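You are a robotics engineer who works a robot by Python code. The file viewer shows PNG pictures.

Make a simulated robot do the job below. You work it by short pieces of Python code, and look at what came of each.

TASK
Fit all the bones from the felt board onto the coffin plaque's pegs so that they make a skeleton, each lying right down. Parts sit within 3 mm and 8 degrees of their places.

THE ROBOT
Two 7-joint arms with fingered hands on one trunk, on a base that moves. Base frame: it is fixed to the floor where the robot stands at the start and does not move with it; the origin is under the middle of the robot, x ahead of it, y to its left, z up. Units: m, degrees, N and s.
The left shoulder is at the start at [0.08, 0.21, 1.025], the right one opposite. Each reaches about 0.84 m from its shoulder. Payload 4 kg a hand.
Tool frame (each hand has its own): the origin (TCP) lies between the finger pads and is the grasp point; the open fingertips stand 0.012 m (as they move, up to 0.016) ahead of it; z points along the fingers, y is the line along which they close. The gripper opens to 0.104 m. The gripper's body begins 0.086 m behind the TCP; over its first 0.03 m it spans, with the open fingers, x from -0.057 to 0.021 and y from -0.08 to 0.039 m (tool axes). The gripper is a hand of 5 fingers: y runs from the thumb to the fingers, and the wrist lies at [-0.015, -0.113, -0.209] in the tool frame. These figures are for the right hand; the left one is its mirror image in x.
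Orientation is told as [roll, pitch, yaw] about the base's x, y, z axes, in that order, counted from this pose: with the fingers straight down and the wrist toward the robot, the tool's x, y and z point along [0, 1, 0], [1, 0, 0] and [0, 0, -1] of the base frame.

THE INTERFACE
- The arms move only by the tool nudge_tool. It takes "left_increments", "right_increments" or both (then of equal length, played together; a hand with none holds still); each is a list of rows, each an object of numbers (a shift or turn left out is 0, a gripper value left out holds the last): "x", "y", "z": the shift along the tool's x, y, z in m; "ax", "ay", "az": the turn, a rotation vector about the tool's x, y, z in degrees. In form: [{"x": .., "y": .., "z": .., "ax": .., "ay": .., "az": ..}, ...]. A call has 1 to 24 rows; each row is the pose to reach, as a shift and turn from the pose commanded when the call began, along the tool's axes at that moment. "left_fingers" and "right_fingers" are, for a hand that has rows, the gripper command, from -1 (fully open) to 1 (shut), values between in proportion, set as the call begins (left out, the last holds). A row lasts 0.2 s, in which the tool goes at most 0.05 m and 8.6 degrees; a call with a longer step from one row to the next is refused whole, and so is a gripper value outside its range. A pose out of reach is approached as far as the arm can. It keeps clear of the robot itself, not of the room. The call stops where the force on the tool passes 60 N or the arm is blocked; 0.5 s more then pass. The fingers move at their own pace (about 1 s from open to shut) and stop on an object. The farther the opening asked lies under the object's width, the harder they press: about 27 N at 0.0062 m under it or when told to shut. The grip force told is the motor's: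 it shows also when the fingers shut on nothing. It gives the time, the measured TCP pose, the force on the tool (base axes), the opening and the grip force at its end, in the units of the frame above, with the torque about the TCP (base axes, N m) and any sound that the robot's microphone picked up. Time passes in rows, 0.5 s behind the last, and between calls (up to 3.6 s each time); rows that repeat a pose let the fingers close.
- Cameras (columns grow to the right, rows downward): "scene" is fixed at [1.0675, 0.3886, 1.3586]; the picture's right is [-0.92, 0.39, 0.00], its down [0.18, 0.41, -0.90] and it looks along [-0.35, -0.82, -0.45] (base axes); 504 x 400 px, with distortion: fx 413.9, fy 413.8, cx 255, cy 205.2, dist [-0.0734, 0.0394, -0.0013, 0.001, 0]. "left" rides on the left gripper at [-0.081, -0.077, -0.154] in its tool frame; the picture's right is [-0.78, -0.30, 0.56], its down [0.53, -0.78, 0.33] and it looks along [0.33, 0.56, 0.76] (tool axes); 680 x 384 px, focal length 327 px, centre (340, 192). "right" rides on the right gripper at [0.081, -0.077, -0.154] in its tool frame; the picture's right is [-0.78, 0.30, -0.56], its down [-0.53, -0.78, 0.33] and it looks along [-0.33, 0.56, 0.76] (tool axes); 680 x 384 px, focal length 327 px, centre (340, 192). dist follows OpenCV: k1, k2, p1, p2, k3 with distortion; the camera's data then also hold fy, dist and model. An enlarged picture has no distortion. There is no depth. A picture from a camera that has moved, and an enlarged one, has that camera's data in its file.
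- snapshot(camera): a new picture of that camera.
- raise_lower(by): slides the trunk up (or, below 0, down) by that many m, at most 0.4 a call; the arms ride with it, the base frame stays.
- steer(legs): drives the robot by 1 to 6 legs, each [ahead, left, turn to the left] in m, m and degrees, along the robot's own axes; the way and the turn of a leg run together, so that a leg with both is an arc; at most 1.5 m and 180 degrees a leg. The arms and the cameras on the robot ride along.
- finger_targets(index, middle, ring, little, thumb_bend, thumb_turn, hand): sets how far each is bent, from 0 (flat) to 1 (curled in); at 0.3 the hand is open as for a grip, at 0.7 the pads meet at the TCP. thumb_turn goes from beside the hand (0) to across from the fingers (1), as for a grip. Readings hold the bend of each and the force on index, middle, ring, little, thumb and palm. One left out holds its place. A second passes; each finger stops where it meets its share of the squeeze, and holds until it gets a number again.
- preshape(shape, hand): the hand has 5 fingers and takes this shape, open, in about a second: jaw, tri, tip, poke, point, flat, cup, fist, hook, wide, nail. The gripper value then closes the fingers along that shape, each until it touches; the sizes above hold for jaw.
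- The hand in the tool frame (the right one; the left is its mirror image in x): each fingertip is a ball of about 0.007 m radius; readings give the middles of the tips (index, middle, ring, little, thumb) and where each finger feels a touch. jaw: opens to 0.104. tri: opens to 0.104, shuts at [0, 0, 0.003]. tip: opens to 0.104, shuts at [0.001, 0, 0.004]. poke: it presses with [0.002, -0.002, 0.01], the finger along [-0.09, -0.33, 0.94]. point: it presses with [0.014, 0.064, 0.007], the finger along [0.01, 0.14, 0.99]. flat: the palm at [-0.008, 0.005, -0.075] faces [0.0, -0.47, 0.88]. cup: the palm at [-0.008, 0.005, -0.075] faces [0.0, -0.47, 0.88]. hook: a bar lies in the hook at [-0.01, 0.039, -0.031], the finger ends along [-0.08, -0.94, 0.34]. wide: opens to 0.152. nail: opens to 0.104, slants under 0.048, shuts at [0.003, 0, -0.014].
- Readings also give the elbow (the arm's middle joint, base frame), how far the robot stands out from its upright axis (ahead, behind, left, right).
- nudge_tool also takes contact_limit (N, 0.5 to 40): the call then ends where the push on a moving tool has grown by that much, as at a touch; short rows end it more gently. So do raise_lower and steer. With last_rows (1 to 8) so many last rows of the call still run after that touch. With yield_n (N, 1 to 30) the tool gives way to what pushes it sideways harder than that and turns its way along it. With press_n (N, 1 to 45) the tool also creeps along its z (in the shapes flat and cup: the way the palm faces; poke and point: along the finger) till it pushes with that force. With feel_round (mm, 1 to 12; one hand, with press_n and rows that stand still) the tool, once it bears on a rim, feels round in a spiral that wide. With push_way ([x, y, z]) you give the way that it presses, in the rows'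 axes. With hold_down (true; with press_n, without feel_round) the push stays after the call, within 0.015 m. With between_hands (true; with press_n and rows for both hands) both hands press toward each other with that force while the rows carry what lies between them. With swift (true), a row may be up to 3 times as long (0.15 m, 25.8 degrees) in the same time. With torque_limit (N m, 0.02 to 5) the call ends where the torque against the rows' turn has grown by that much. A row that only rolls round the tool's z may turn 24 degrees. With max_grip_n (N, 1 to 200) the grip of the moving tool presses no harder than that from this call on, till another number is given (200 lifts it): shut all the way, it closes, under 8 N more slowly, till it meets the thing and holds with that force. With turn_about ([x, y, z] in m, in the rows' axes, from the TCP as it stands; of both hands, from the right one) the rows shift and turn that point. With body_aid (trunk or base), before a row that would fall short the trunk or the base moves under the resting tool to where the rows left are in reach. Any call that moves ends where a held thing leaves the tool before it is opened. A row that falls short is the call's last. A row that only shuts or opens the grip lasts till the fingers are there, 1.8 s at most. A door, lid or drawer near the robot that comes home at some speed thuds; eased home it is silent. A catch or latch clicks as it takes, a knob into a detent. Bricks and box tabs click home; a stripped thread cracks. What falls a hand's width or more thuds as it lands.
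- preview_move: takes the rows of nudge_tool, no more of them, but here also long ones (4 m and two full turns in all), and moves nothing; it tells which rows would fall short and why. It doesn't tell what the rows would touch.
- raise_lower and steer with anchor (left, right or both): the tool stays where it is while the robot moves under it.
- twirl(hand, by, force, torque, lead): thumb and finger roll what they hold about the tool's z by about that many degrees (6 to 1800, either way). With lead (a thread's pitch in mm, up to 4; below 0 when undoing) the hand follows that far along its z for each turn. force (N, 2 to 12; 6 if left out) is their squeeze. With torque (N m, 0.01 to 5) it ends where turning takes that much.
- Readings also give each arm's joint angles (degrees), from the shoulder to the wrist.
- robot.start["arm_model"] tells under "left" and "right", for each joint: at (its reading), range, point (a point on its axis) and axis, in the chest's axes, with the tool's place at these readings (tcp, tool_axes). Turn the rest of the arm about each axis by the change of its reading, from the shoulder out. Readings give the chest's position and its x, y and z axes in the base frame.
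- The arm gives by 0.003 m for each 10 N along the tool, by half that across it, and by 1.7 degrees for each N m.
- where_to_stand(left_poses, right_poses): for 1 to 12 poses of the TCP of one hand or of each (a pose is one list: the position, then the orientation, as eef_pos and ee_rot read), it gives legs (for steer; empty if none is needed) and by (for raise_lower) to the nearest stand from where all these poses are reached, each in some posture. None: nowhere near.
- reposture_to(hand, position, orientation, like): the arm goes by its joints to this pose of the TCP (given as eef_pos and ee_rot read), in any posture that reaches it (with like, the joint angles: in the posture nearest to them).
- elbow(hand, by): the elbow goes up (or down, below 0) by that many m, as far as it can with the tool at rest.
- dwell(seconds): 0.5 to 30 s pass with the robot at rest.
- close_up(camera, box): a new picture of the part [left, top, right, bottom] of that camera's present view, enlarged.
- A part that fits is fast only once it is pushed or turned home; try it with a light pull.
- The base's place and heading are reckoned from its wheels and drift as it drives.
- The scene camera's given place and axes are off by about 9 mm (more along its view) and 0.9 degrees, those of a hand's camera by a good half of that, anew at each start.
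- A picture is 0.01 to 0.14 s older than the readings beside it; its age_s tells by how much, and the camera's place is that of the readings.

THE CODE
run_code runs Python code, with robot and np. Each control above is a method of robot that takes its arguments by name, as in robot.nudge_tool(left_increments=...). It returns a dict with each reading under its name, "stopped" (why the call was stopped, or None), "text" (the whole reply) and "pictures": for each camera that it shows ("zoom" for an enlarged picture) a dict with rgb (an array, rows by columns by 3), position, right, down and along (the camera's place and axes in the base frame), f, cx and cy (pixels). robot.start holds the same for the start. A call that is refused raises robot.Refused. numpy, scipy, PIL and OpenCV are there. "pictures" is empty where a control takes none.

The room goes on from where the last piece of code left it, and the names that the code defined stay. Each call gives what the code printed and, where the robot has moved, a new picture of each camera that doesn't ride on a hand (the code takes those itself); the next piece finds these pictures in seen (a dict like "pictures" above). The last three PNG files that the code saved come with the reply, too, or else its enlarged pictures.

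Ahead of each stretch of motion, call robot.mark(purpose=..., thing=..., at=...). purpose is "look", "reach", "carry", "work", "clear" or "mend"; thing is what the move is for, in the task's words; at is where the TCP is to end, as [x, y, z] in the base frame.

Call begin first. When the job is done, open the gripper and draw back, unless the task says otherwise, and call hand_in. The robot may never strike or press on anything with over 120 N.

Request:
begin()

```text
The code runs in /workdir/runs/start0.
clock: 0.0
left_eef_pos: [0.5927, 0.0001, 1.0508]
left_ee_rot: [0.1, 0.1, -0.1]
left_ft_force: [-0.1, -0.5, 0.5]
left_torque: [-0.01, 0.04, 0.0]
left_finger_gap: 0.1035
left_grasp_force: 0.0
left_shape: jaw
left_bend: [0.3, 0.3, 0.3, 0.3, 0.3, 0.97]
left_finger forces: [0.0, 0.0, 0.1, 0.0, 0.1, 0.0]
left_fingertips: [[-0.006, 0.0578, 0.0029], [0.011, 0.0592, 0.0037], [0.0282, 0.0602, 0.0007], [0.0427, 0.0569, -0.0188], [0.0, -0.0591, 0.0012]]
left_joint angles: [-23.5, 88.6, -4.6, 59.6, -11.1, -113.6, 17.5]
left_elbow: [0.3541, 0.0915, 0.9955]
right_eef_pos: [0.3753, -0.4541, 0.9745]
right_ee_rot: [0.1, 0.1, 0.0]
right_ft_force: [0.4, -0.6, -0.3]
right_torque: [0.0, -0.03, 0.01]
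right_finger_gap: 0.1034
right_grasp_force: 0.2
right_shape: jaw
right_bend: [0.3, 0.3, 0.3, 0.3, 0.3, 0.97]
right_finger forces: [0.1, 0.0, 0.0, 0.0, 0.0, 0.0]
right_fingertips: [[0.0054, 0.058, 0.0033], [-0.0113, 0.0593, 0.0043], [-0.0281, 0.059, -0.0005], [-0.0433, 0.057, -0.0192], [-0.0003, -0.0589, 0.0026]]
right_joint angles: [78.7, 72.1, -27.6, 101.0, 71.8, -115.3, 0.3]
right_elbow: [0.1255, -0.4887, 0.9158]
trunk travel left (down, up): [-0.4, 0.44]
robot x, y, heading: [0.0009, -0.0007, -0.1]
stands out: [0.668, 0.27, 0.293, 0.552]
chest position: [0.003, -0.003, 1.0259]
chest axes: [[1.0, 0.0, -0.0025], [0.0, 1.0, 0.0017], [0.0025, -0.0017, 1.0]]
at 0 s; pictures: scene
```

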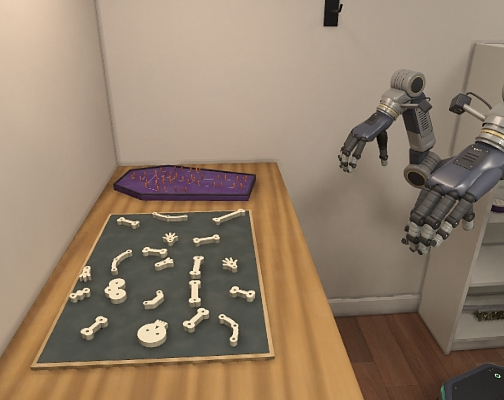

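```python
import numpy as np, json
from PIL import Image
print(robot.start.keys())
for k,v in robot.start.items():
    if k not in('pictures','text'): print(k,v)
p=robot.start['pictures']
for k,v in p.items():
    print(k,{a:b for a,b in v.items() if a!='rgb'})
r=robot.close_up(camera='scene',box=[100,140,270,220])
print(r['text'])
r=robot.close_up(camera='scene',box=[20,195,290,385])
print(r['text'])
print({a:(b if a!='rgb' else b.shape) for a,b in r['pictures']['zoom'].items()})
```

```text
dict_keys(['stopped', 'text', 'clock', 'left_eef_pos', 'left_ee_rot', 'left_ft_force', 'left_torque', 'left_finger_gap', 'left_grasp_force', 'left_shape', 'left_bend', 'left_finger forces', 'left_fingertips', 'left_joint angles', 'left_elbow', 'right_eef_pos', 'right_ee_rot', 'right_ft_force', 'right_torque', 'right_finger_gap', 'right_grasp_force', 'right_shape', 'right_bend', 'right_finger forces', 'right_fingertips', 'right_joint angles', 'right_elbow', 'trunk travel left (down, up)', 'robot x, y, heading', 'stands out', 'chest position', 'chest axes', 'pictures', 'arm_model'])
stopped None
clock 0.0
left_eef_pos [0.5927, 0.0001, 1.0508]
left_ee_rot [0.1, 0.1, -0.1]
left_ft_force [-0.1, -0.5, 0.5]
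left_torque [-0.01, 0.04, 0.0]
left_finger_gap 0.1035
left_grasp_force 0.0
left_shape jaw
left_bend [0.3, 0.3, 0.3, 0.3, 0.3, 0.97]
left_finger forces [0.0, 0.0, 0.1, 0.0, 0.1, 0.0]
left_fingertips [[-0.006, 0.0578, 0.0029], [0.011, 0.0592, 0.0037], [0.0282, 0.0602, 0.0007], [0.0427, 0.0569, -0.0188], [0.0, -0.0591, 0.0012]]
left_joint angles [-23.5, 88.6, -4.6, 59.6, -11.1, -113.6, 17.5]
left_elbow [0.3541, 0.0915, 0.9955]
right_eef_pos [0.3753, -0.4541, 0.9745]
right_ee_rot [0.1, 0.1, 0.0]
right_ft_force [0.4, -0.6, -0.3]
right_torque [0.0, -0.03, 0.01]
right_finger_gap 0.1034
right_grasp_force 0.2
right_shape jaw
right_bend [0.3, 0.3, 0.3, 0.3, 0.3, 0.97]
right_finger forces [0.1, 0.0, 0.0, 0.0, 0.0, 0.0]
right_fingertips [[0.0054, 0.058, 0.0033], [-0.0113, 0.0593, 0.0043], [-0.0281, 0.059, -0.0005], [-0.0433, 0.057, -0.0192], [-0.0003, -0.0589, 0.0026]]
right_joint angles [78.7, 72.1, -27.6, 101.0, 71.8, -115.3, 0.3]
right_elbow [0.1255, -0.4887, 0.9158]
trunk travel left (down, up) [-0.4, 0.44]
robot x, y, heading [0.0009, -0.0007, -0.1]
stands out [0.668, 0.27, 0.293, 0.552]
chest position [0.003, -0.003, 1.0259]
chest axes [[1.0, 0.0, -0.0025], [0.0, 1.0, 0.0017], [0.0025, -0.0017, 1.0]]
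arm_model {'left': {'at': [-23.53, 88.55, -4.63, 59.63, -11.1, -113.64, 17.46], 'range': [[-107.0, 107.0], [-66.0, 124.0], [-147.0, 147.0], [2.0, 147.0], [-164.0, 164.0], [-115.0, 115.0], [-172.0, 172.0]], 'point': [[0.0772, 0.2118, 0.0699], [0.0774, 0.2117, -0.0001], [0.1599, 0.1758, -0.0021], [0.3526, 0.0936, -0.0267], [0.3802, 0.0735, 0.0652], [0.4727, 0.0178, 0.2383], [0.515, 0.0177, 0.1826]], 'axis': [[-0.0025, 0.0017, 1.0], [-0.3993, -0.9168, 0.0005], [-0.9166, 0.3992, 0.0223], [-0.3997, -0.9131, -0.0801], [-0.4533, 0.2729, -0.8485], [-0.2388, -0.9544, -0.1793], [-0.6049, 0.0018, 0.7963]], 'slides': [False, False, False, False, False, False, False], 'tcp': [0.587, 0.0023, 0.0296], 'tool_axes': [[0.0, 1.0, -0.0023], [1.0, 0.0, 0.0039], [0.0039, -0.0023, -1.0]]}, 'right': {'at': [78.73, 72.07, -27.6, 101.02, 71.83, -115.35, 0.25], 'range': [[-107.0, 107.0], [-66.0, 124.0], [-147.0, 147.0], [2.0, 147.0], [-164.0, 164.0], [-115.0, 115.0], [-172.0, 172.0]], 'point': [[0.0772, -0.2082, 0.0706], [0.0774, -0.2083, 0.0006], [0.0942, -0.2923, -0.0269], [0.1233, -0.4848, -0.108], [0.162, -0.4653, -0.02], [0.2559, -0.464, 0.161], [0.2983, -0.4642, 0.1053]], 'axis': [[0.0025, -0.0017, -1.0], [-0.9807, -0.1955, -0.0021], [0.1868, -0.9336, -0.3059], [-0.8423, -0.3124, 0.4393], [0.4606, 0.006, 0.8876], [0.0033, -1.0, 0.0051], [0.6049, -0.002, -0.7963]], 'slides': [False, False, False, False, False, False, False], 'tcp': [0.3702, -0.4495, -0.0478], 'tool_axes': [[0.0002, 1.0, -0.0024], [1.0, -0.0002, 0.0039], [0.0039, -0.0024, -1.0]]}}
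scene {'position': array([1.0675, 0.3886, 1.3586]), 'right': array([-0.9189,  0.3945,  0.    ]), 'down': array([ 0.1756,  0.409 , -0.8955]), 'along': array([-0.3532, -0.8229, -0.4451]), 'f': 413.9, 'cx': 255.0, 'cy': 205.2, 'fy': 413.8, 'dist': array([-0.0734,  0.0394, -0.0013,  0.001 ,  0.    ]), 'model': 'radial', 'age_s': 0.028}
right {'position': array([ 0.2995, -0.3714,  1.128 ]), 'right': array([ 0.2977, -0.777 ,  0.5546]), 'down': array([-0.7769, -0.5348, -0.3323]), 'along': array([ 0.5549, -0.332 , -0.7629]), 'f': 326.6, 'cx': 340.0, 'cy': 192.0, 'age_s': 0.022}
left {'position': array([ 0.5151, -0.0824,  1.2062]), 'right': array([-0.2971, -0.7755, -0.5571]), 'down': array([-0.7773,  0.5354, -0.3306]), 'along': array([ 0.5546,  0.3348, -0.7618]), 'f': 326.6, 'cx': 340.0, 'cy': 192.0, 'age_s': 0.029}
2.93 times; it has an f, cx and cy of its own
1.81 times; it has an f, cx and cy of its own
{'position': array([1.0675, 0.3886, 1.3586]), 'right': array([-0.9189,  0.3945,  0.    ]), 'down': array([ 0.1756,  0.409 , -0.8955]), 'along': array([-0.3532, -0.8229, -0.4451]), 'f': 750.2, 'cx': 439.6, 'cy': 38.7, 'age_s': 0.028, 'rgb': (396, 504, 3)}
at 0 s; pictures: 002_zoom.png, 003_zoom.png
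```

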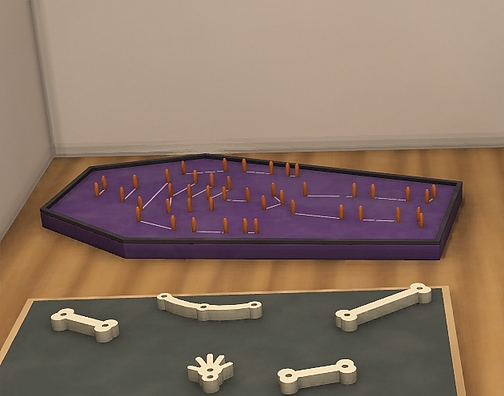

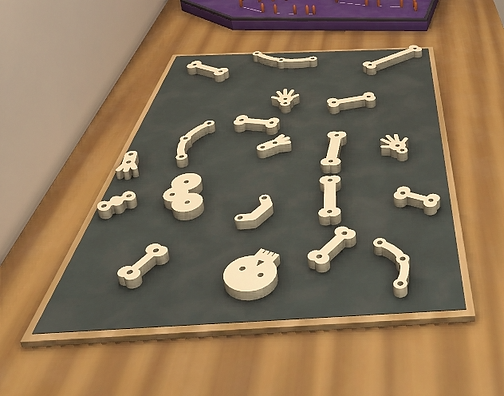

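```python
def save(p,name,scale=1):
    im=Image.fromarray(p['rgb'])
    if scale!=1: im=im.resize((int(im.width*scale),int(im.height*scale)),Image.LANCZOS)
    im.save(name)
for c in ['left','right']:
    r=robot.snapshot(camera=c)
    save(r['pictures'][c],c+'.png',1.5)
import os; print(os.getcwd(), os.listdir('.'))
```

```text
/workdir/runs/start0 ['now.json', '.link', '.new', '.mark', '.shown', 'printed.txt', 'left.png', 'pics', 'right.png']
at 0 s; pictures: left.png, right.png
```

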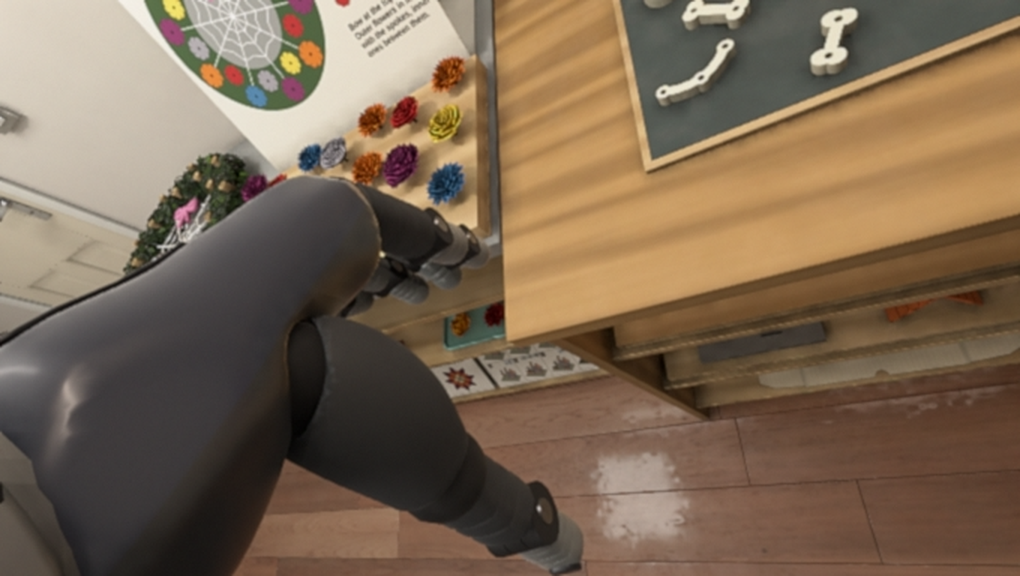

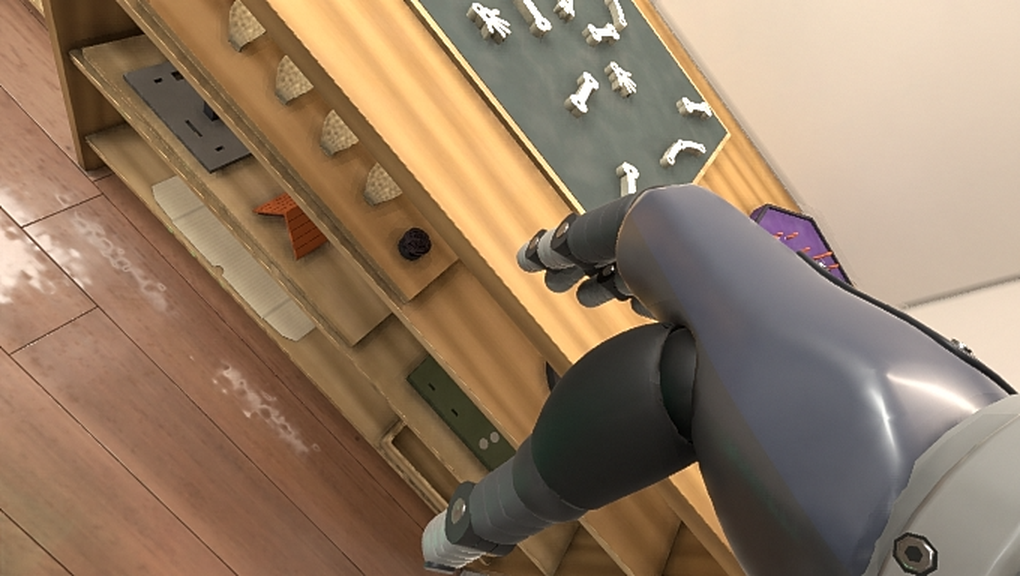

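```python
import cv2, pickle
def ray(p,u,v):
    if 'dist' in p and p.get('dist') is not None:
        K=np.array([[p['f'],0,p['cx']],[0,p.get('fy',p['f']),p['cy']],[0,0,1]])
        x,y=cv2.undistortPoints(np.array([[[u,v]]],float),K,np.array(p['dist'],float))[0,0]
    else:
        x=(u-p['cx'])/p['f']; y=(v-p['cy'])/p['f']
    d=np.array(p['along'])+x*np.array(p['right'])+y*np.array(p['down'])
    return np.array(p['position'],float),d/np.linalg.norm(d)
def onz(p,u,v,z):
    o,d=ray(p,u,v); return o+d*(z-o[2])/d[2]
def proj(p,X):
    X=np.asarray(X,float); D=X-np.array(p['position'])
    zc=D@np.array(p['along']); x=(D@np.array(p['right']))/zc; y=(D@np.array(p['down']))/zc
    if 'dist' in p and p.get('dist') is not None:
        k1,k2,p1,p2,k3=p['dist']; r2=x*x+y*y; s=1+k1*r2+k2*r2*r2+k3*r2**3
        x,y=x*s+2*p1*x*y+p2*(r2+2*x*x), y*s+p1*(r2+2*y*y)+2*p2*x*y
    return np.stack([p['cx']+p['f']*x,p['cy']+p.get('fy',p['f'])*y],-1)
def tri(rays):
    A=np.zeros((3,3));b=np.zeros(3)
    for o,d in rays:
        M=np.eye(3)-np.outer(d,d);A+=M;b+=M@o
    X=np.linalg.solve(A,b)
    return X,[np.linalg.norm(np.cross(X-o,d)) for o,d in rays]
S0=robot.snapshot(camera='scene')['pictures']['scene']
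L0=robot.snapshot(camera='left')['pictures']['left']
R0=robot.snapshot(camera='right')['pictures']['right']
print(tri([ray(S0,273.5,354),ray(L0,432,112)]))
print(tri([ray(S0,136.5,211.5-0),ray(R0,486,88)]))
print(tri([ray(S0,109,214),ray(R0,486,88)]))
print(tri([ray(S0,230,263),ray(R0,325,14)]))
print(tri([ray(S0,242,293),ray(L0,555,27)]))
save(S0,'s.png',2.5)
```

```text
(array([ 0.83031319, -0.08731626,  0.80379308]), [np.float64(0.0028946140279456226), np.float64(0.002894614027945527)])
(array([ 0.96717958, -0.72952465,  0.82260314]), [np.float64(0.014113727148913293), np.float64(0.014113727148913584)])
(array([ 1.04146919, -0.77343011,  0.79867735]), [np.float64(0.004992188657022222), np.float64(0.004992188657022554)])
(array([ 0.8046669 , -0.37334458,  0.80910508]), [np.float64(0.0009533321979508946), np.float64(0.0009533321979509234)])
(array([ 0.82081446, -0.26203104,  0.81054513]), [np.float64(0.0041114390450176265), np.float64(0.0041114390450179995)])
at 0 s; pictures: s.png
```

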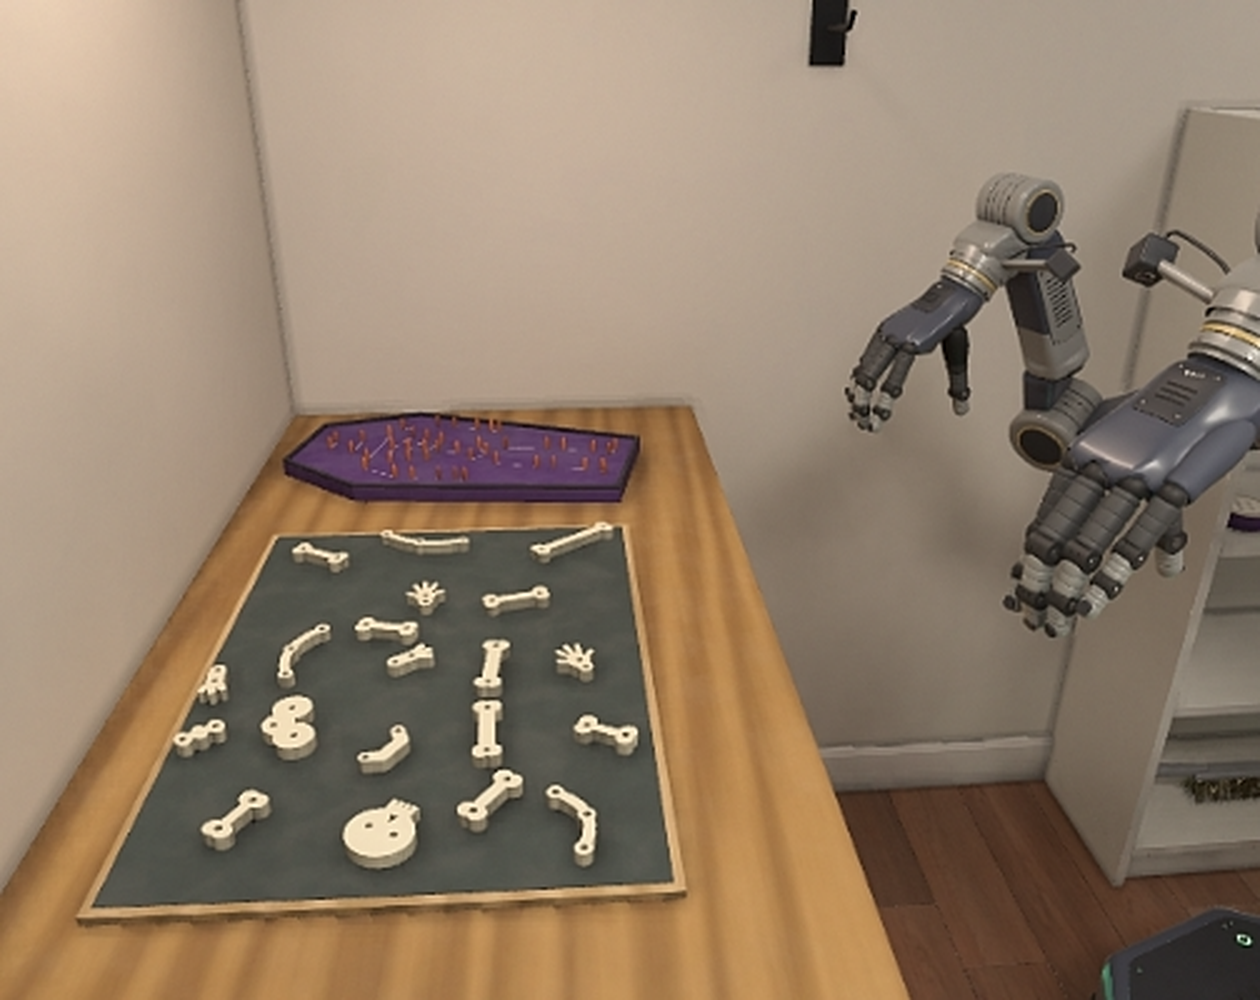

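```python
def zoom(cam,box):
    return robot.close_up(camera=cam,box=[float(b) for b in box])['pictures']['zoom']
Z=[]
for y0 in [150,200,250,300,334]:
    for x0 in range(20,260,64):
        if y0==150 and x0<80: continue
        Z.append(zoom('scene',[x0,y0,x0+84,y0+66]))
print(len(Z),Z[0]['rgb'].shape,Z[0]['f'])
def ortho(pics,z,xr,yr,res=0.0005):
    # image: up=+x, left=+y
    xs=np.arange(xr[1],xr[0],-res); ys=np.arange(yr[1],yr[0],-res)
    X,Y=np.meshgrid(xs,ys,indexing='ij')
    P=np.stack([X,Y,np.full_like(X,z)],-1)
    out=np.zeros(X.shape+(3,),np.float32); W=np.zeros(X.shape,np.float32)
    for p in pics:
        uv=proj(p,P).astype(np.float32); h,w=p['rgb'].shape[:2]
        wt=np.clip(np.minimum(np.minimum(uv[...,0],w-1-uv[...,0]),np.minimum(uv[...,1],h-1-uv[...,1])),0,None)
        wt=wt*(((P-np.array(p['position']))@np.array(p['along']))>0)
        im=cv2.remap(p['rgb'],uv[...,0],uv[...,1],cv2.INTER_CUBIC)
        out+=im*wt[...,None];W+=wt
    return np.clip(out/np.maximum(W,1e-6)[...,None],0,255).astype(np.uint8)
def grid(im,xr,yr,res,step=0.05):
    im=im.copy()
    for x in np.arange(np.ceil(xr[0]/step)*step,xr[1],step):
        r=int(round((xr[1]-x)/res)); cv2.line(im,(0,r),(12,r),(255,255,0),1); cv2.putText(im,'%.3g'%x,(14,r+4),0,0.4,(255,255,0),1)
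    for y in np.arange(np.ceil(yr[0]/step)*step,yr[1],step):
        c=int(round((yr[1]-y)/res)); cv2.line(im,(c,0),(c,12),(255,255,0),1); cv2.putText(im,'%.3g'%y,(c-15,24),0,0.4,(255,255,0),1)
    return im
xr=(0.55,1.3);yr=(-1.2,0.0)
o=ortho(Z,0.81,xr,yr,0.0008)
Image.fromarray(grid(o,xr,yr,0.0008)).save('o.png')
Image.fromarray(Z[0]['rgb']).resize((1008,792),Image.LANCZOS).save('z0.png')
Image.fromarray(Z[1]['rgb']).resize((1008,792),Image.LANCZOS).save('z1.png')
```

```text
19 (396, 504, 3) 2424.4
at 0 s; pictures: o.png, z0.png, z1.png
```

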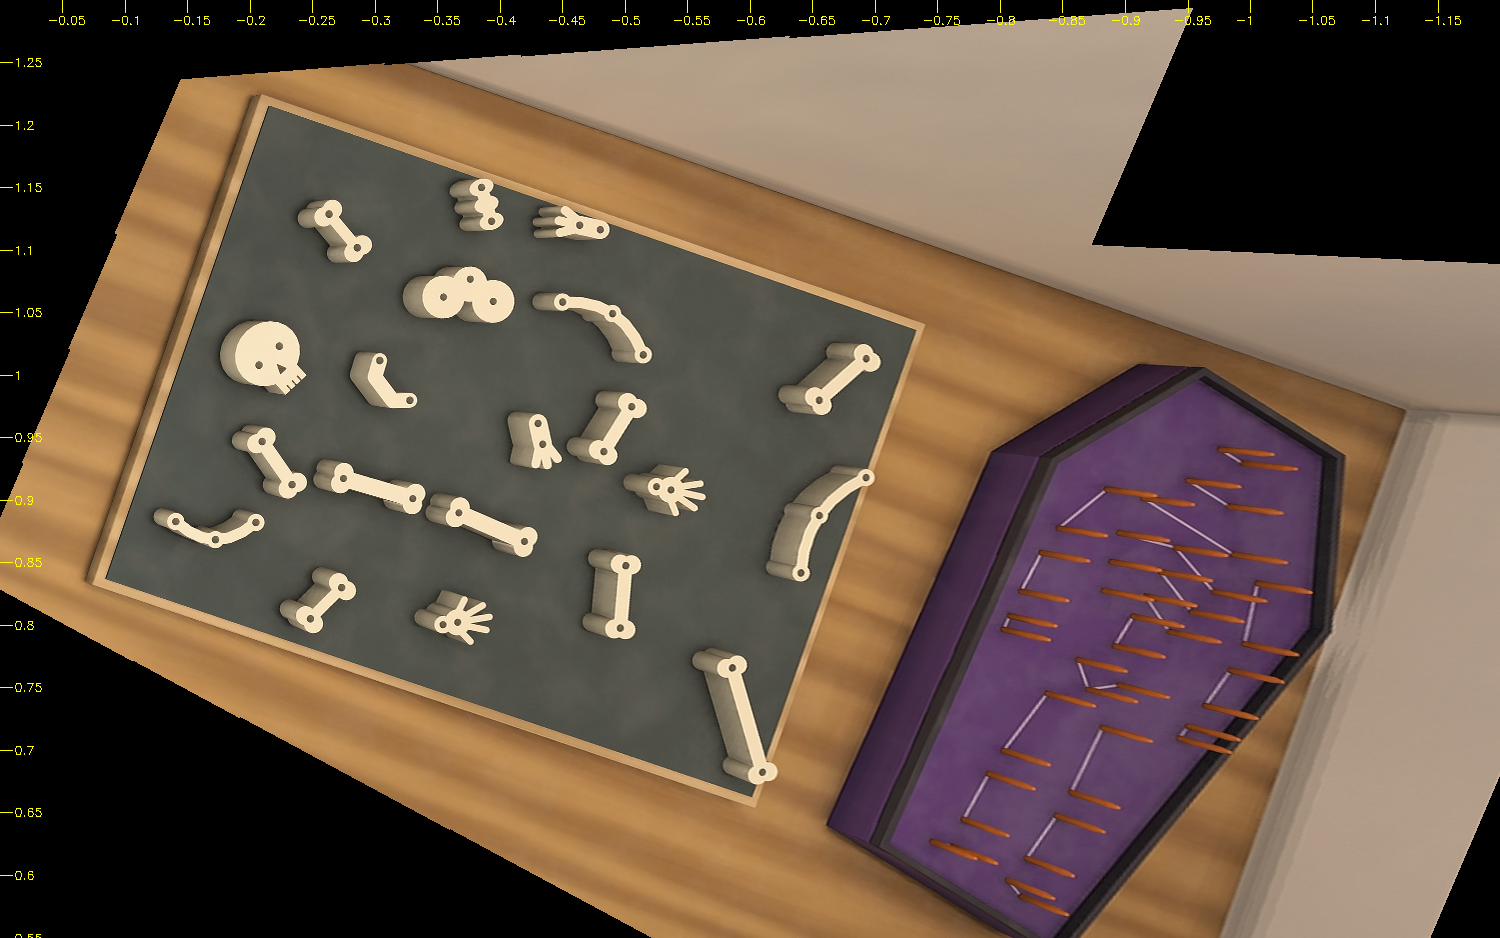

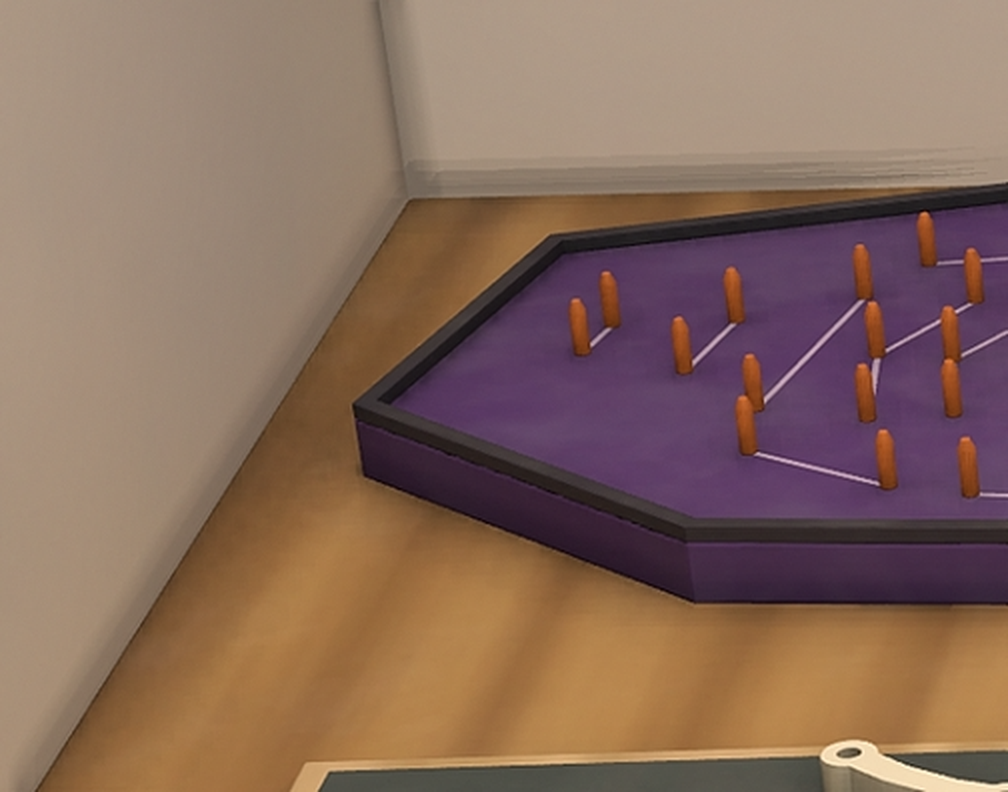

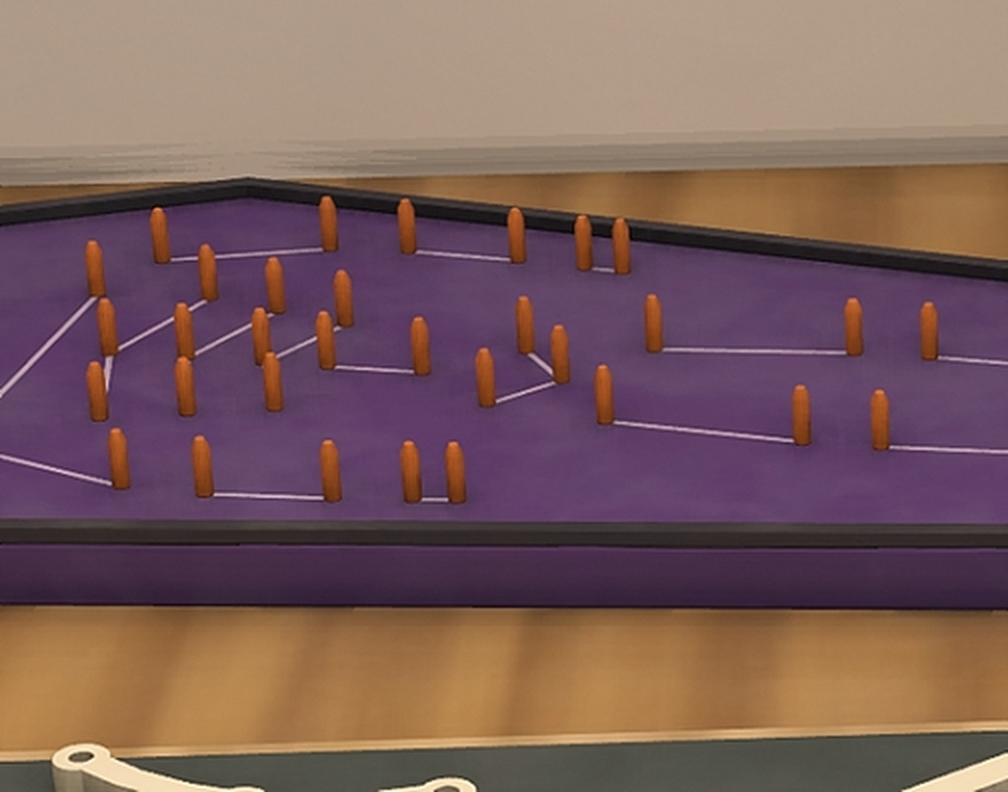

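```python
def up(p,name,s=2): Image.fromarray(p['rgb']).resize((p['rgb'].shape[1]*s,p['rgb'].shape[0]*s),Image.LANCZOS).save(name)
a=zoom('scene',[130,295,214,361]); up(a,'a.png')
b=zoom('scene',[60,255,144,321]); up(b,'b.png')
c=zoom('scene',[185,155,269,221]); up(c,'c.png')
```

```text
at 0 s; pictures: a.png, b.png, c.png
```

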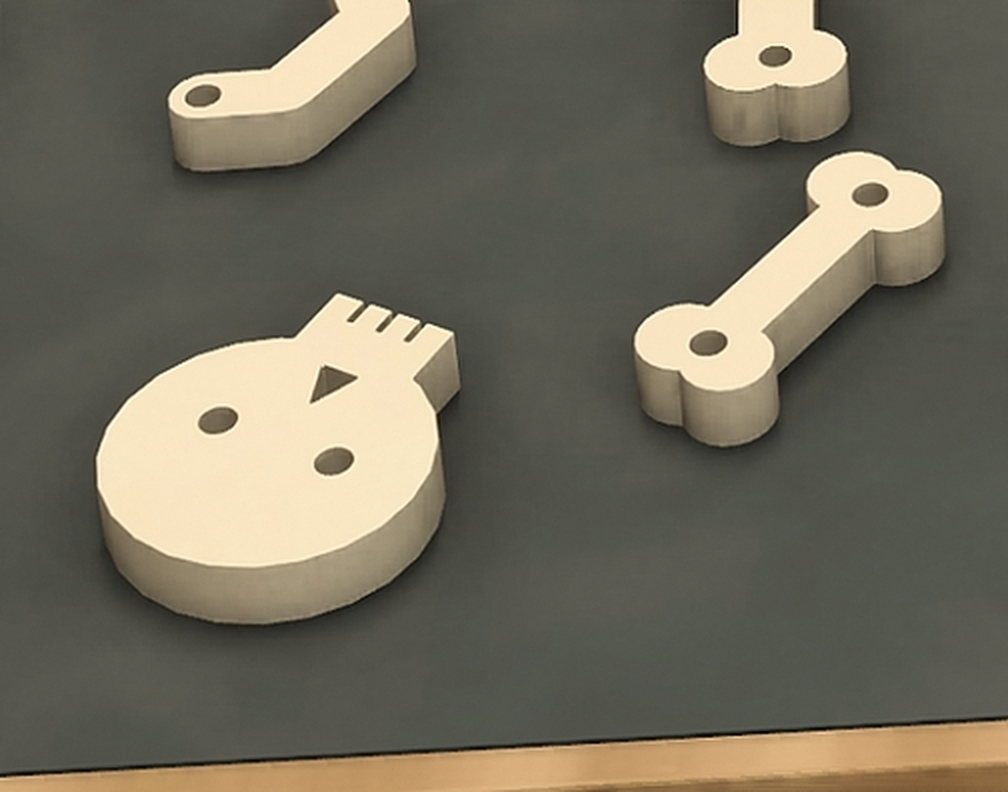

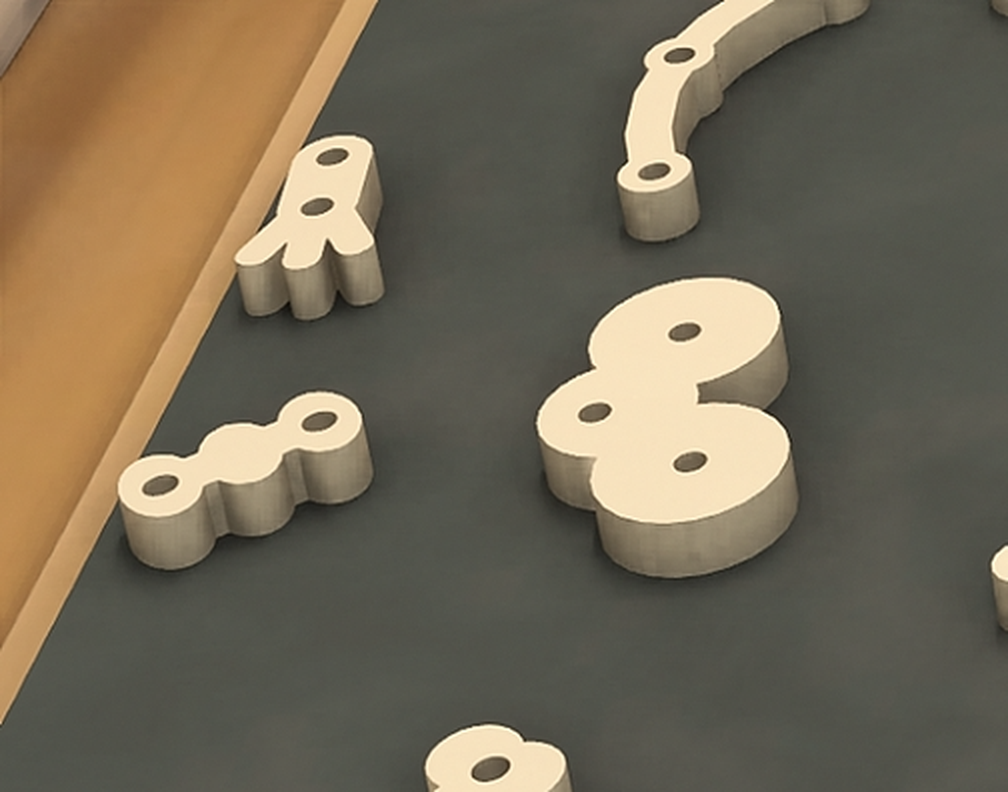

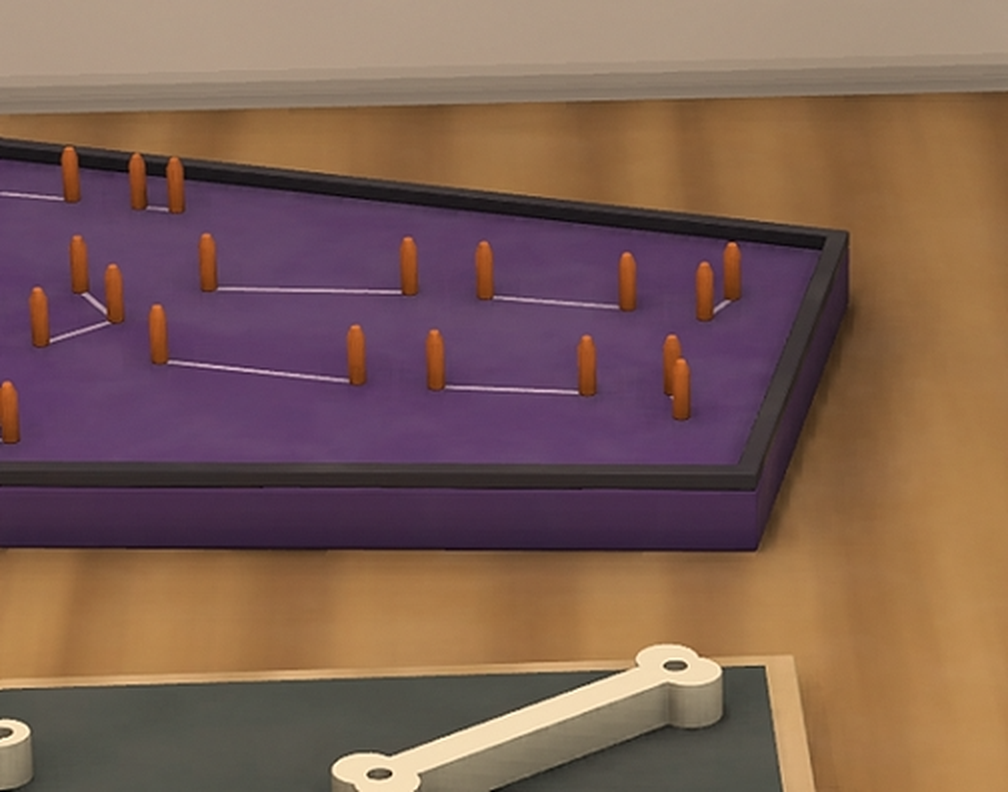

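```python
def height(p,top,bot,zb,s=2):
    B=onz(p,(bot[0]+.5)/s-.5,(bot[1]+.5)/s-.5,zb)
    o,d=ray(p,(top[0]+.5)/s-.5,(top[1]+.5)/s-.5)
    t=((B-o)[:2]@d[:2])/(d[:2]@d[:2]); T=o+t*d
    return T[2]-zb,B,T
print('bone',height(a,(775,85),(779,139),0.798))
print('bone',height(a,(455,332),(461,390),0.798))
print('plaque side',height(c,(755,489),(757,550),0.793))
print('plaque rim',height(c,(755,474),(757,550),0.793))
print('peg',height(c,(434,331),(437,387),0.812))
print('peg',height(c,(408,238),(409,292),0.812))
# table edges
for uv in [(277,162.5),(365,398),(118,165),(0,360)]:
    print(uv,onz(S0,*uv,0.793))
xr=(0.62,1.25);yr=(-0.75,-0.05)
o=ortho(Z,0.81,xr,yr,0.00025)
g=cv2.GaussianBlur(o,(0,0),1).astype(float)
top=((g[...,0]>205)&(g[...,2]>150)).astype(np.uint8)
cs,hi=cv2.findContours(top,cv2.RETR_CCOMP,cv2.CHAIN_APPROX_NONE)
px2w=lambda q:np.stack([xr[1]-q[...,1]*0.00025,yr[1]-q[...,0]*0.00025],-1)
bones=[]
for i,cn in enumerate(cs):
    if hi[0,i,3]==-1 and cv2.contourArea(cn)>2000:
        hs=[]
        for j,c2 in enumerate(cs):
            if hi[0,j,3]==i and cv2.contourArea(c2)>150:
                m=cv2.moments(c2); hs.append((px2w(np.array([m['m10']/m['m00'],m['m01']/m['m00']])),2*np.sqrt(m['m00']/np.pi)*0.25))
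        if hs: bones.append(dict(out=px2w(cn[:,0].astype(float)),holes=hs))
for i,bn in enumerate(bones):
    H=np.array([h[0] for h in bn['holes']])
    print(i,np.round(H,4).tolist(),[round(h[1],1) for h in bn['holes']],[round(1000*np.linalg.norm(H[a_]-H[b_]),1) for a_ in range(len(H)) for b_ in range(a_)])
```

```text
bone (np.float64(0.011978480944641712), array([ 0.91985193, -0.26707521,  0.798     ]), array([ 0.91977258, -0.26705733,  0.80997848]))
bone (np.float64(0.012345622522189625), array([ 0.98470583, -0.22770244,  0.798     ]), array([ 0.98451923, -0.22767731,  0.81034562]))
plaque side (np.float64(0.01767801285575299), array([ 0.62660156, -0.69390857,  0.793     ]), array([ 0.62696158, -0.69405506,  0.81067801]))
plaque rim (np.float64(0.021991120361852357), array([ 0.62660156, -0.69390857,  0.793     ]), array([ 0.62693082, -0.69404256,  0.81499112]))
peg (np.float64(0.01656788868183834), array([ 0.68266074, -0.78600873,  0.812     ]), array([ 0.68285984, -0.78607392,  0.82856789]))
peg (np.float64(0.016510378643323942), array([ 0.66821773, -0.85210894,  0.812     ]), array([ 0.66787751, -0.85199935,  0.82851038]))
(277, 162.5) [ 0.39358487 -0.96527938  0.793     ]
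(365, 398) [0.73079366 0.04976575 0.793     ]
(118, 165) [ 0.96713029 -1.18519347  0.793     ]
(0, 360) [ 1.28146166 -0.26582929  0.793     ]
0 [[0.6826, -0.6096], [0.7661, -0.5856]] [np.float64(6.5), np.float64(6.6)] [np.float64(86.9)]
1 [[0.8006, -0.354], [0.8026, -0.3658]] [np.float64(6.3), np.float64(6.2)] [np.float64(11.9)]
2 [[0.8053, -0.248], [0.8303, -0.2729]] [np.float64(6.5), np.float64(6.5)] [np.float64(35.3)]
3 [[0.7979, -0.4959], [0.8479, -0.5003]] [np.float64(6.5), np.float64(6.5)] [np.float64(50.1)]
4 [[0.8687, -0.172], [0.8824, -0.2043], [0.8832, -0.1402]] [np.float64(6.5), np.float64(6.5), np.float64(6.6)] [np.float64(35.2), np.float64(34.9), np.float64(64.1)]
5 [[0.8672, -0.4192], [0.8901, -0.3667]] [np.float64(6.3), np.float64(6.2)] [np.float64(57.3)]
6 [[0.842, -0.6404], [0.888, -0.6552], [0.9183, -0.6925]] [np.float64(6.5), np.float64(6.4), np.float64(6.5)] [np.float64(48.2), np.float64(92.3), np.float64(48.1)]
7 [[0.9084, -0.5364], [0.9111, -0.5248]] [np.float64(6.3), np.float64(6.2)] [np.float64(11.9)]
8 [[0.9014, -0.3299], [0.9176, -0.2744]] [np.float64(6.2), np.float64(6.2)] [np.float64(57.8)]
9 [[0.9127, -0.2332], [0.9472, -0.2093]] [np.float64(6.5), np.float64(6.5)] [np.float64(42.0)]
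10 [[0.945, -0.4338], [0.9616, -0.4301]] [np.float64(6.4), np.float64(6.4)] [np.float64(17.0)]
11 [[0.9391, -0.4827], [0.975, -0.505]] [np.float64(6.5), np.float64(6.5)] [np.float64(42.3)]
12 [[0.9801, -0.3275], [1.012, -0.3034]] [np.float64(6.6), np.float64(6.5)] [np.float64(39.9)]
13 [[0.9802, -0.6551], [1.0134, -0.6926]] [np.float64(6.6), np.float64(6.5)] [np.float64(50.2)]
14 [[1.0053, -0.2246], [1.0083, -0.2068], [1.0234, -0.2231]] [np.float64(6.9), np.float64(6.5), np.float64(6.5)] [np.float64(18.1), np.float64(18.2), np.float64(22.3)]
15 [[1.0165, -0.5142], [1.0495, -0.4897], [1.0588, -0.4497]] [np.float64(6.5), np.float64(6.5), np.float64(6.5)] [np.float64(41.1), np.float64(77.1), np.float64(41.0)]
16 [[1.0593, -0.3942], [1.0627, -0.3544], [1.0771, -0.3758]] [np.float64(6.3), np.float64(6.3), np.float64(6.3)] [np.float64(39.9), np.float64(25.6), np.float64(25.8)]
17 [[1.1166, -0.4799], [1.1203, -0.4633]] [np.float64(6.5), np.float64(6.4)] [np.float64(16.9)]
18 [[1.1022, -0.2855], [1.1291, -0.2628]] [np.float64(6.6), np.float64(6.6)] [np.float64(35.2)]
19 [[1.1234, -0.3929], [1.1504, -0.3849]] [np.float64(6.4), np.float64(6.5)] [np.float64(28.2)]
at 0 s; pictures: none, as the robot has not moved
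```

```python
def mosaic(pics,box,f=2484):
    # undistorted virtual camera
    p0=pics[0]
    x0=(box[0]-255)/413.9*f; y0=(box[1]-205.2)/413.9*f
    w=int((box[2]-box[0])/413.9*f); h=int((box[3]-box[1])/413.9*f)
    V=dict(position=p0['position'],right=p0['right'],down=p0['down'],along=p0['along'],f=f,cx=-x0,cy=-y0)
    U,Vv=np.meshgrid(np.arange(w),np.arange(h))
    out=np.zeros((h,w,3),np.float32);W=np.zeros((h,w),np.float32)
    for p in pics:
        u=((U-V['cx'])/f*p['f']+p['cx']).astype(np.float32); v=((Vv-V['cy'])/f*p['f']+p['cy']).astype(np.float32)
        hh,ww=p['rgb'].shape[:2]
        wt=np.clip(np.minimum(np.minimum(u,ww-1-u),np.minimum(v,hh-1-v)),0,None)
        out+=cv2.remap(p['rgb'],u,v,cv2.INTER_CUBIC)*wt[...,None];W+=wt
    V['rgb']=np.clip(out/np.maximum(W,1e-6)[...,None],0,255).astype(np.uint8)
    return V
PZ=[zoom('scene',[x0,y0,x0+82,y0+64]) for x0 in (104,130,156,182) for y0 in (150,151.3)]
PM=mosaic(PZ,[108,158,262,206],f=2484*2)
Image.fromarray(PM['rgb']).save('pm.png')
print(PM['rgb'].shape)
```

```text
(576, 1848, 3)
at 0 s; pictures: pm.png
```

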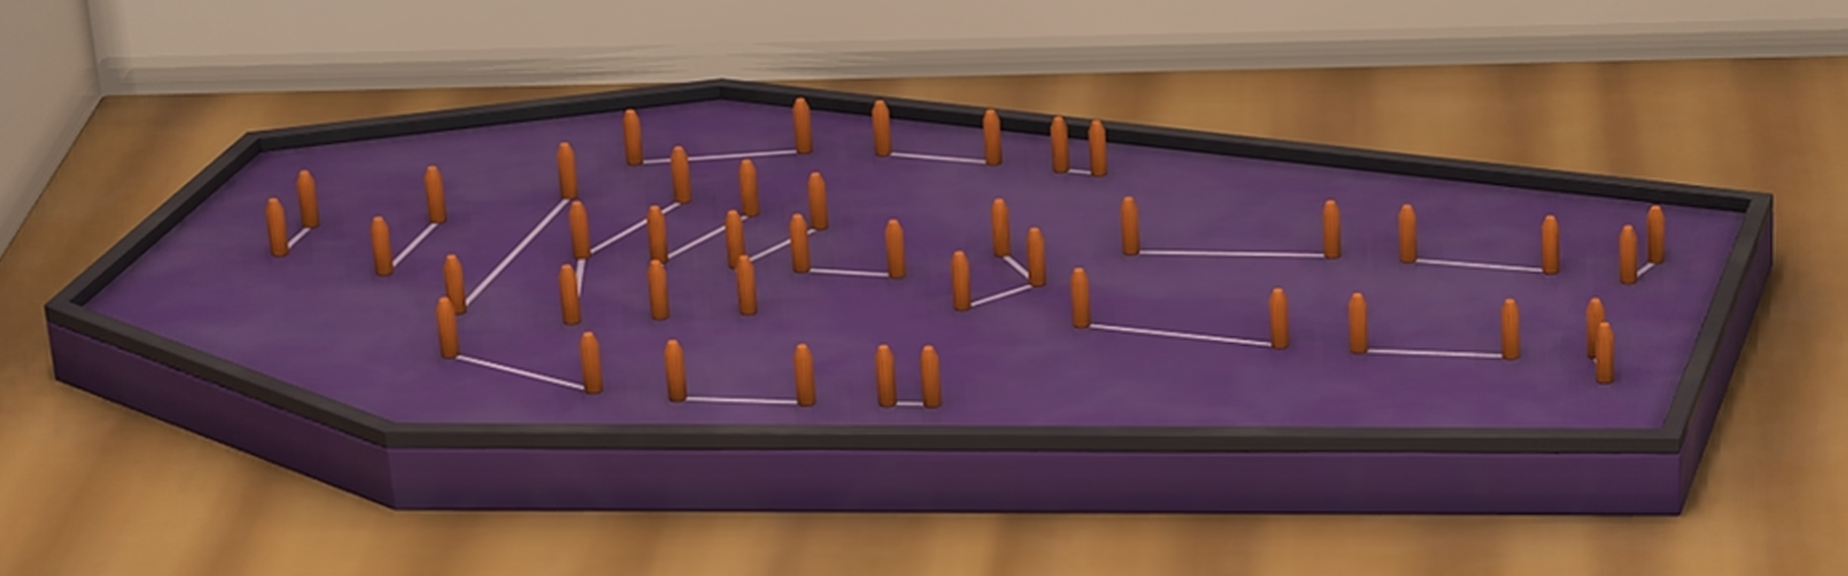

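```python
tips=dict(skull=[(274,199),(304,171)],jaw=[(378,217),(432,167)],collar=[(451,256),(564,143)],
rib1=[(567,265),(577,202),(679,147)],rib2=[(655,261),(654,206),(747,160)],rib3=[(744,256),(732,211),(815,173)],
spine=[(797,214),(893,220)],pelvis=[(959,252),(1035,229),(998,199)],
uarmL=[(444,298),(589,333)],farmL=[(673,341),(802,345)],handL=[(883,346),(929,347)],
uarmR=[(630,110),(800,99)],farmR=[(879,101),(990,110)],handR=[(1058,117),(1096,121)],
thighL=[(1078,268),(1277,290)],shinL=[(1357,294),(1510,300)],footL=[(1595,299),(1604,323)],
thighR=[(1128,197),(1331,201)],shinR=[(1407,206),(1550,216)],footR=[(1627,226),(1655,206)])
im=PM['rgb'].astype(np.float32); orange=im[...,0]-im[...,2]
from scipy.ndimage import map_coordinates
def reftip(u,v):
    # centre column a bit under the tip, then the top edge
    us=np.arange(u-10,u+10.01,0.25)
    pr=np.mean([map_coordinates(orange,[np.full_like(us,v+k),us],order=1) for k in (3,4,5)],0)
    w=np.clip(pr-0.5*(pr.max()+pr.min()),0,None); uc=(w*us).sum()/w.sum()
    vs=np.arange(v-6,v+5,0.1)
    pr=np.mean([map_coordinates(orange,[vs,np.full_like(vs,uc+k)],order=1) for k in (-1,0,1)],0)
    th=0.5*(pr[:15].mean()+pr[-25:].mean()); i=np.argmax(pr>th)
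    return uc,vs[i]+1.3
PEG={}
for k,v in tips.items():
    q=[reftip(*t) for t in v]
    P=np.array([onz(PM,*t,0.828) for t in q]); PEG[k]=P[:,:2]
    print(k,np.round(P[:,:2],4).tolist(),[round(1000*np.linalg.norm(P[a_]-P[b_]),1) for a_ in range(len(P)) for b_ in range(a_)],np.round(np.array(q)-np.array(v),1).tolist())
```

```text
skull [[0.9409, -0.972], [0.9297, -0.9899]] [np.float64(21.1)] [[-0.6, 0.2], [0.2, 0.5]]
jaw [[0.916, -0.9464], [0.8956, -0.9788]] [np.float64(38.3)] [[0.2, 0.7], [0.0, 0.2]]
collar [[0.902, -0.9106], [0.8572, -0.9823]] [np.float64(84.6)] [[0.5, -0.1], [0.5, 0.6]]
rib1 [[0.8744, -0.8913], [0.8628, -0.9357], [0.8276, -0.9663]] [np.float64(45.9), np.float64(88.4), np.float64(46.7)] [[-0.5, 0.6], [-0.2, 0.6], [-0.7, 0.4]]
rib2 [[0.8513, -0.885], [0.8433, -0.924], [0.8118, -0.9484]] [np.float64(39.8), np.float64(74.6), np.float64(39.8)] [[0.7, -0.2], [0.5, 0.7], [-0.7, 0.6]]
rib3 [[0.8288, -0.879], [0.824, -0.912], [0.796, -0.9308]] [np.float64(33.4), np.float64(61.4), np.float64(33.7)] [[-2.1, 0.1], [0.6, 0.3], [0.1, 0.5]]
spine [[0.808, -0.9021], [0.7843, -0.8876]] [np.float64(27.7)] [[0.3, 1.1], [0.1, 0.6]]
pelvis [[0.7734, -0.8582], [0.7498, -0.8663], [0.7532, -0.8909]] [np.float64(25.0), np.float64(38.4), np.float64(24.8)] [[-0.2, 0.2], [-0.9, -0.2], [0.6, 0.8]]
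uarmL [[0.9087, -0.8813], [0.8781, -0.8431]] [np.float64(48.9)] [[1.8, 0.5], [-1.1, 0.1]]
farmL [[0.8587, -0.8291], [0.8279, -0.8129]] [np.float64(34.8)] [[-0.6, 0.0], [-0.2, 0.2]]
handL [[0.8083, -0.8039], [0.7976, -0.7988]] [np.float64(11.9)] [[0.2, 0.0], [-1.0, -0.2]]
uarmR [[0.8342, -1.0012], [0.7861, -0.9908]] [np.float64(49.3)] [[0.2, 0.4], [0.1, -0.1]]
farmR [[0.7651, -0.9791], [0.7371, -0.9587]] [np.float64(34.6)] [[0.5, 0.9], [0.1, 1.3]]
handR [[0.7203, -0.9453], [0.7108, -0.9383]] [np.float64(11.8)] [[-0.0, 1.4], [0.1, 0.8]]
thighL [[0.7465, -0.8339], [0.701, -0.799]] [np.float64(57.3)] [[0.4, 0.9], [0.4, -0.6]]
shinL [[0.6823, -0.7875], [0.6459, -0.7675]] [np.float64(41.5)] [[-0.1, 0.0], [-0.6, 0.0]]
footL [[0.6246, -0.7589], [0.6288, -0.7432]] [np.float64(16.2)] [[0.0, 0.2], [-2.2, 0.1]]
thighR [[0.7192, -0.8779], [0.6677, -0.853]] [np.float64(57.3)] [[-0.0, 0.8], [-0.9, 0.3]]
shinR [[0.649, -0.8414], [0.6149, -0.818]] [np.float64(41.4)] [[-0.5, -0.3], [-0.1, 0.6]]
footR [[0.5976, -0.8028], [0.585, -0.8134]] [np.float64(16.4)] [[0.4, 0.4], [0.0, 0.4]]
at 0 s; pictures: none, as the robot has not moved
```

```python
from scipy.spatial.transform import Rotation as Rot
AM=robot.start['arm_model']
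def fk(side,q,full=False):
    m=AM[side]; R=np.eye(3); t=np.zeros(3); pts=[];axs=[]
    for i in range(7):
        p=np.array(m['point'][i]); ax=np.array(m['axis'][i]); ax=ax/np.linalg.norm(ax)
        pts.append(R@p+t); axs.append(R@ax)
        Ri=Rot.from_rotvec(ax*np.radians(q[i]-m['at'][i])).as_matrix()
        t=R@(p-Ri@p)+t; R=R@Ri
    T=R@np.array(m['tcp'])+t; A=R@np.array(m['tool_axes']).T
    return (T,A,np.array(pts),np.array(axs)) if full else (T,A)
for s in ['left','right']:
    T,A,pts,axs=fk(s,[0,0,0,0,0,0,0],True); print(s,np.round(T,3),np.round(A,2).tolist());print(np.round(pts,3).tolist());print(np.round(axs,2).tolist())
d=zoom('scene',[400,320,504,400]); up(d,'a.png')
print(onz(S0,441,385,0.2),onz(S0,446,380,0.2),onz(S0,483,363,0.2),onz(S0,503,367,0.2))
r=robot.where_to_stand(left_poses=[[0.935,-0.981,0.83,0,0,-31],[0.6,-0.8,0.83,0,0,-31]])
print(r['text'])
```

```text
left [ 0.044  0.195 -0.835] [[0.0, 0.8, -0.6], [1.0, -0.0, -0.0], [-0.0, -0.6, -0.8]]
[[0.077, 0.212, 0.07], [0.077, 0.212, -0.0], [0.078, 0.212, -0.09], [0.058, 0.211, -0.3], [0.078, 0.211, -0.396], [0.079, 0.211, -0.6], [0.079, 0.211, -0.67]]
[[-0.0, 0.0, 1.0], [-0.0, -1.0, 0.0], [-0.0, 0.0, 1.0], [0.0, -1.0, 0.0], [-0.0, 0.0, 1.0], [-0.0, -1.0, 0.0], [-0.0, 0.0, 1.0]]
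right [ 0.044 -0.195 -0.835] [[-0.0, 0.8, -0.6], [1.0, -0.0, -0.0], [-0.0, -0.6, -0.8]]
[[0.077, -0.208, 0.071], [0.077, -0.208, 0.001], [0.078, -0.208, -0.089], [0.058, -0.209, -0.299], [0.078, -0.209, -0.395], [0.079, -0.209, -0.599], [0.079, -0.209, -0.669]]
[[0.0, -0.0, -1.0], [0.0, -1.0, 0.0], [0.0, -0.0, -1.0], [0.0, -1.0, 0.0], [0.0, -0.0, -1.0], [0.0, -1.0, 0.0], [0.0, -0.0, -1.0]]
[ 0.11012361 -0.24169263  0.2       ] [ 0.0785536  -0.25035427  0.2       ] [-0.10170957 -0.25119129  0.2       ] [-0.15202668 -0.20810214  0.2       ]
legs: [[0.225, -0.6, 0.0], [0.0, 0.0, -60.0]]
by: 0.1
at 0 s; pictures: scene, a.png
```

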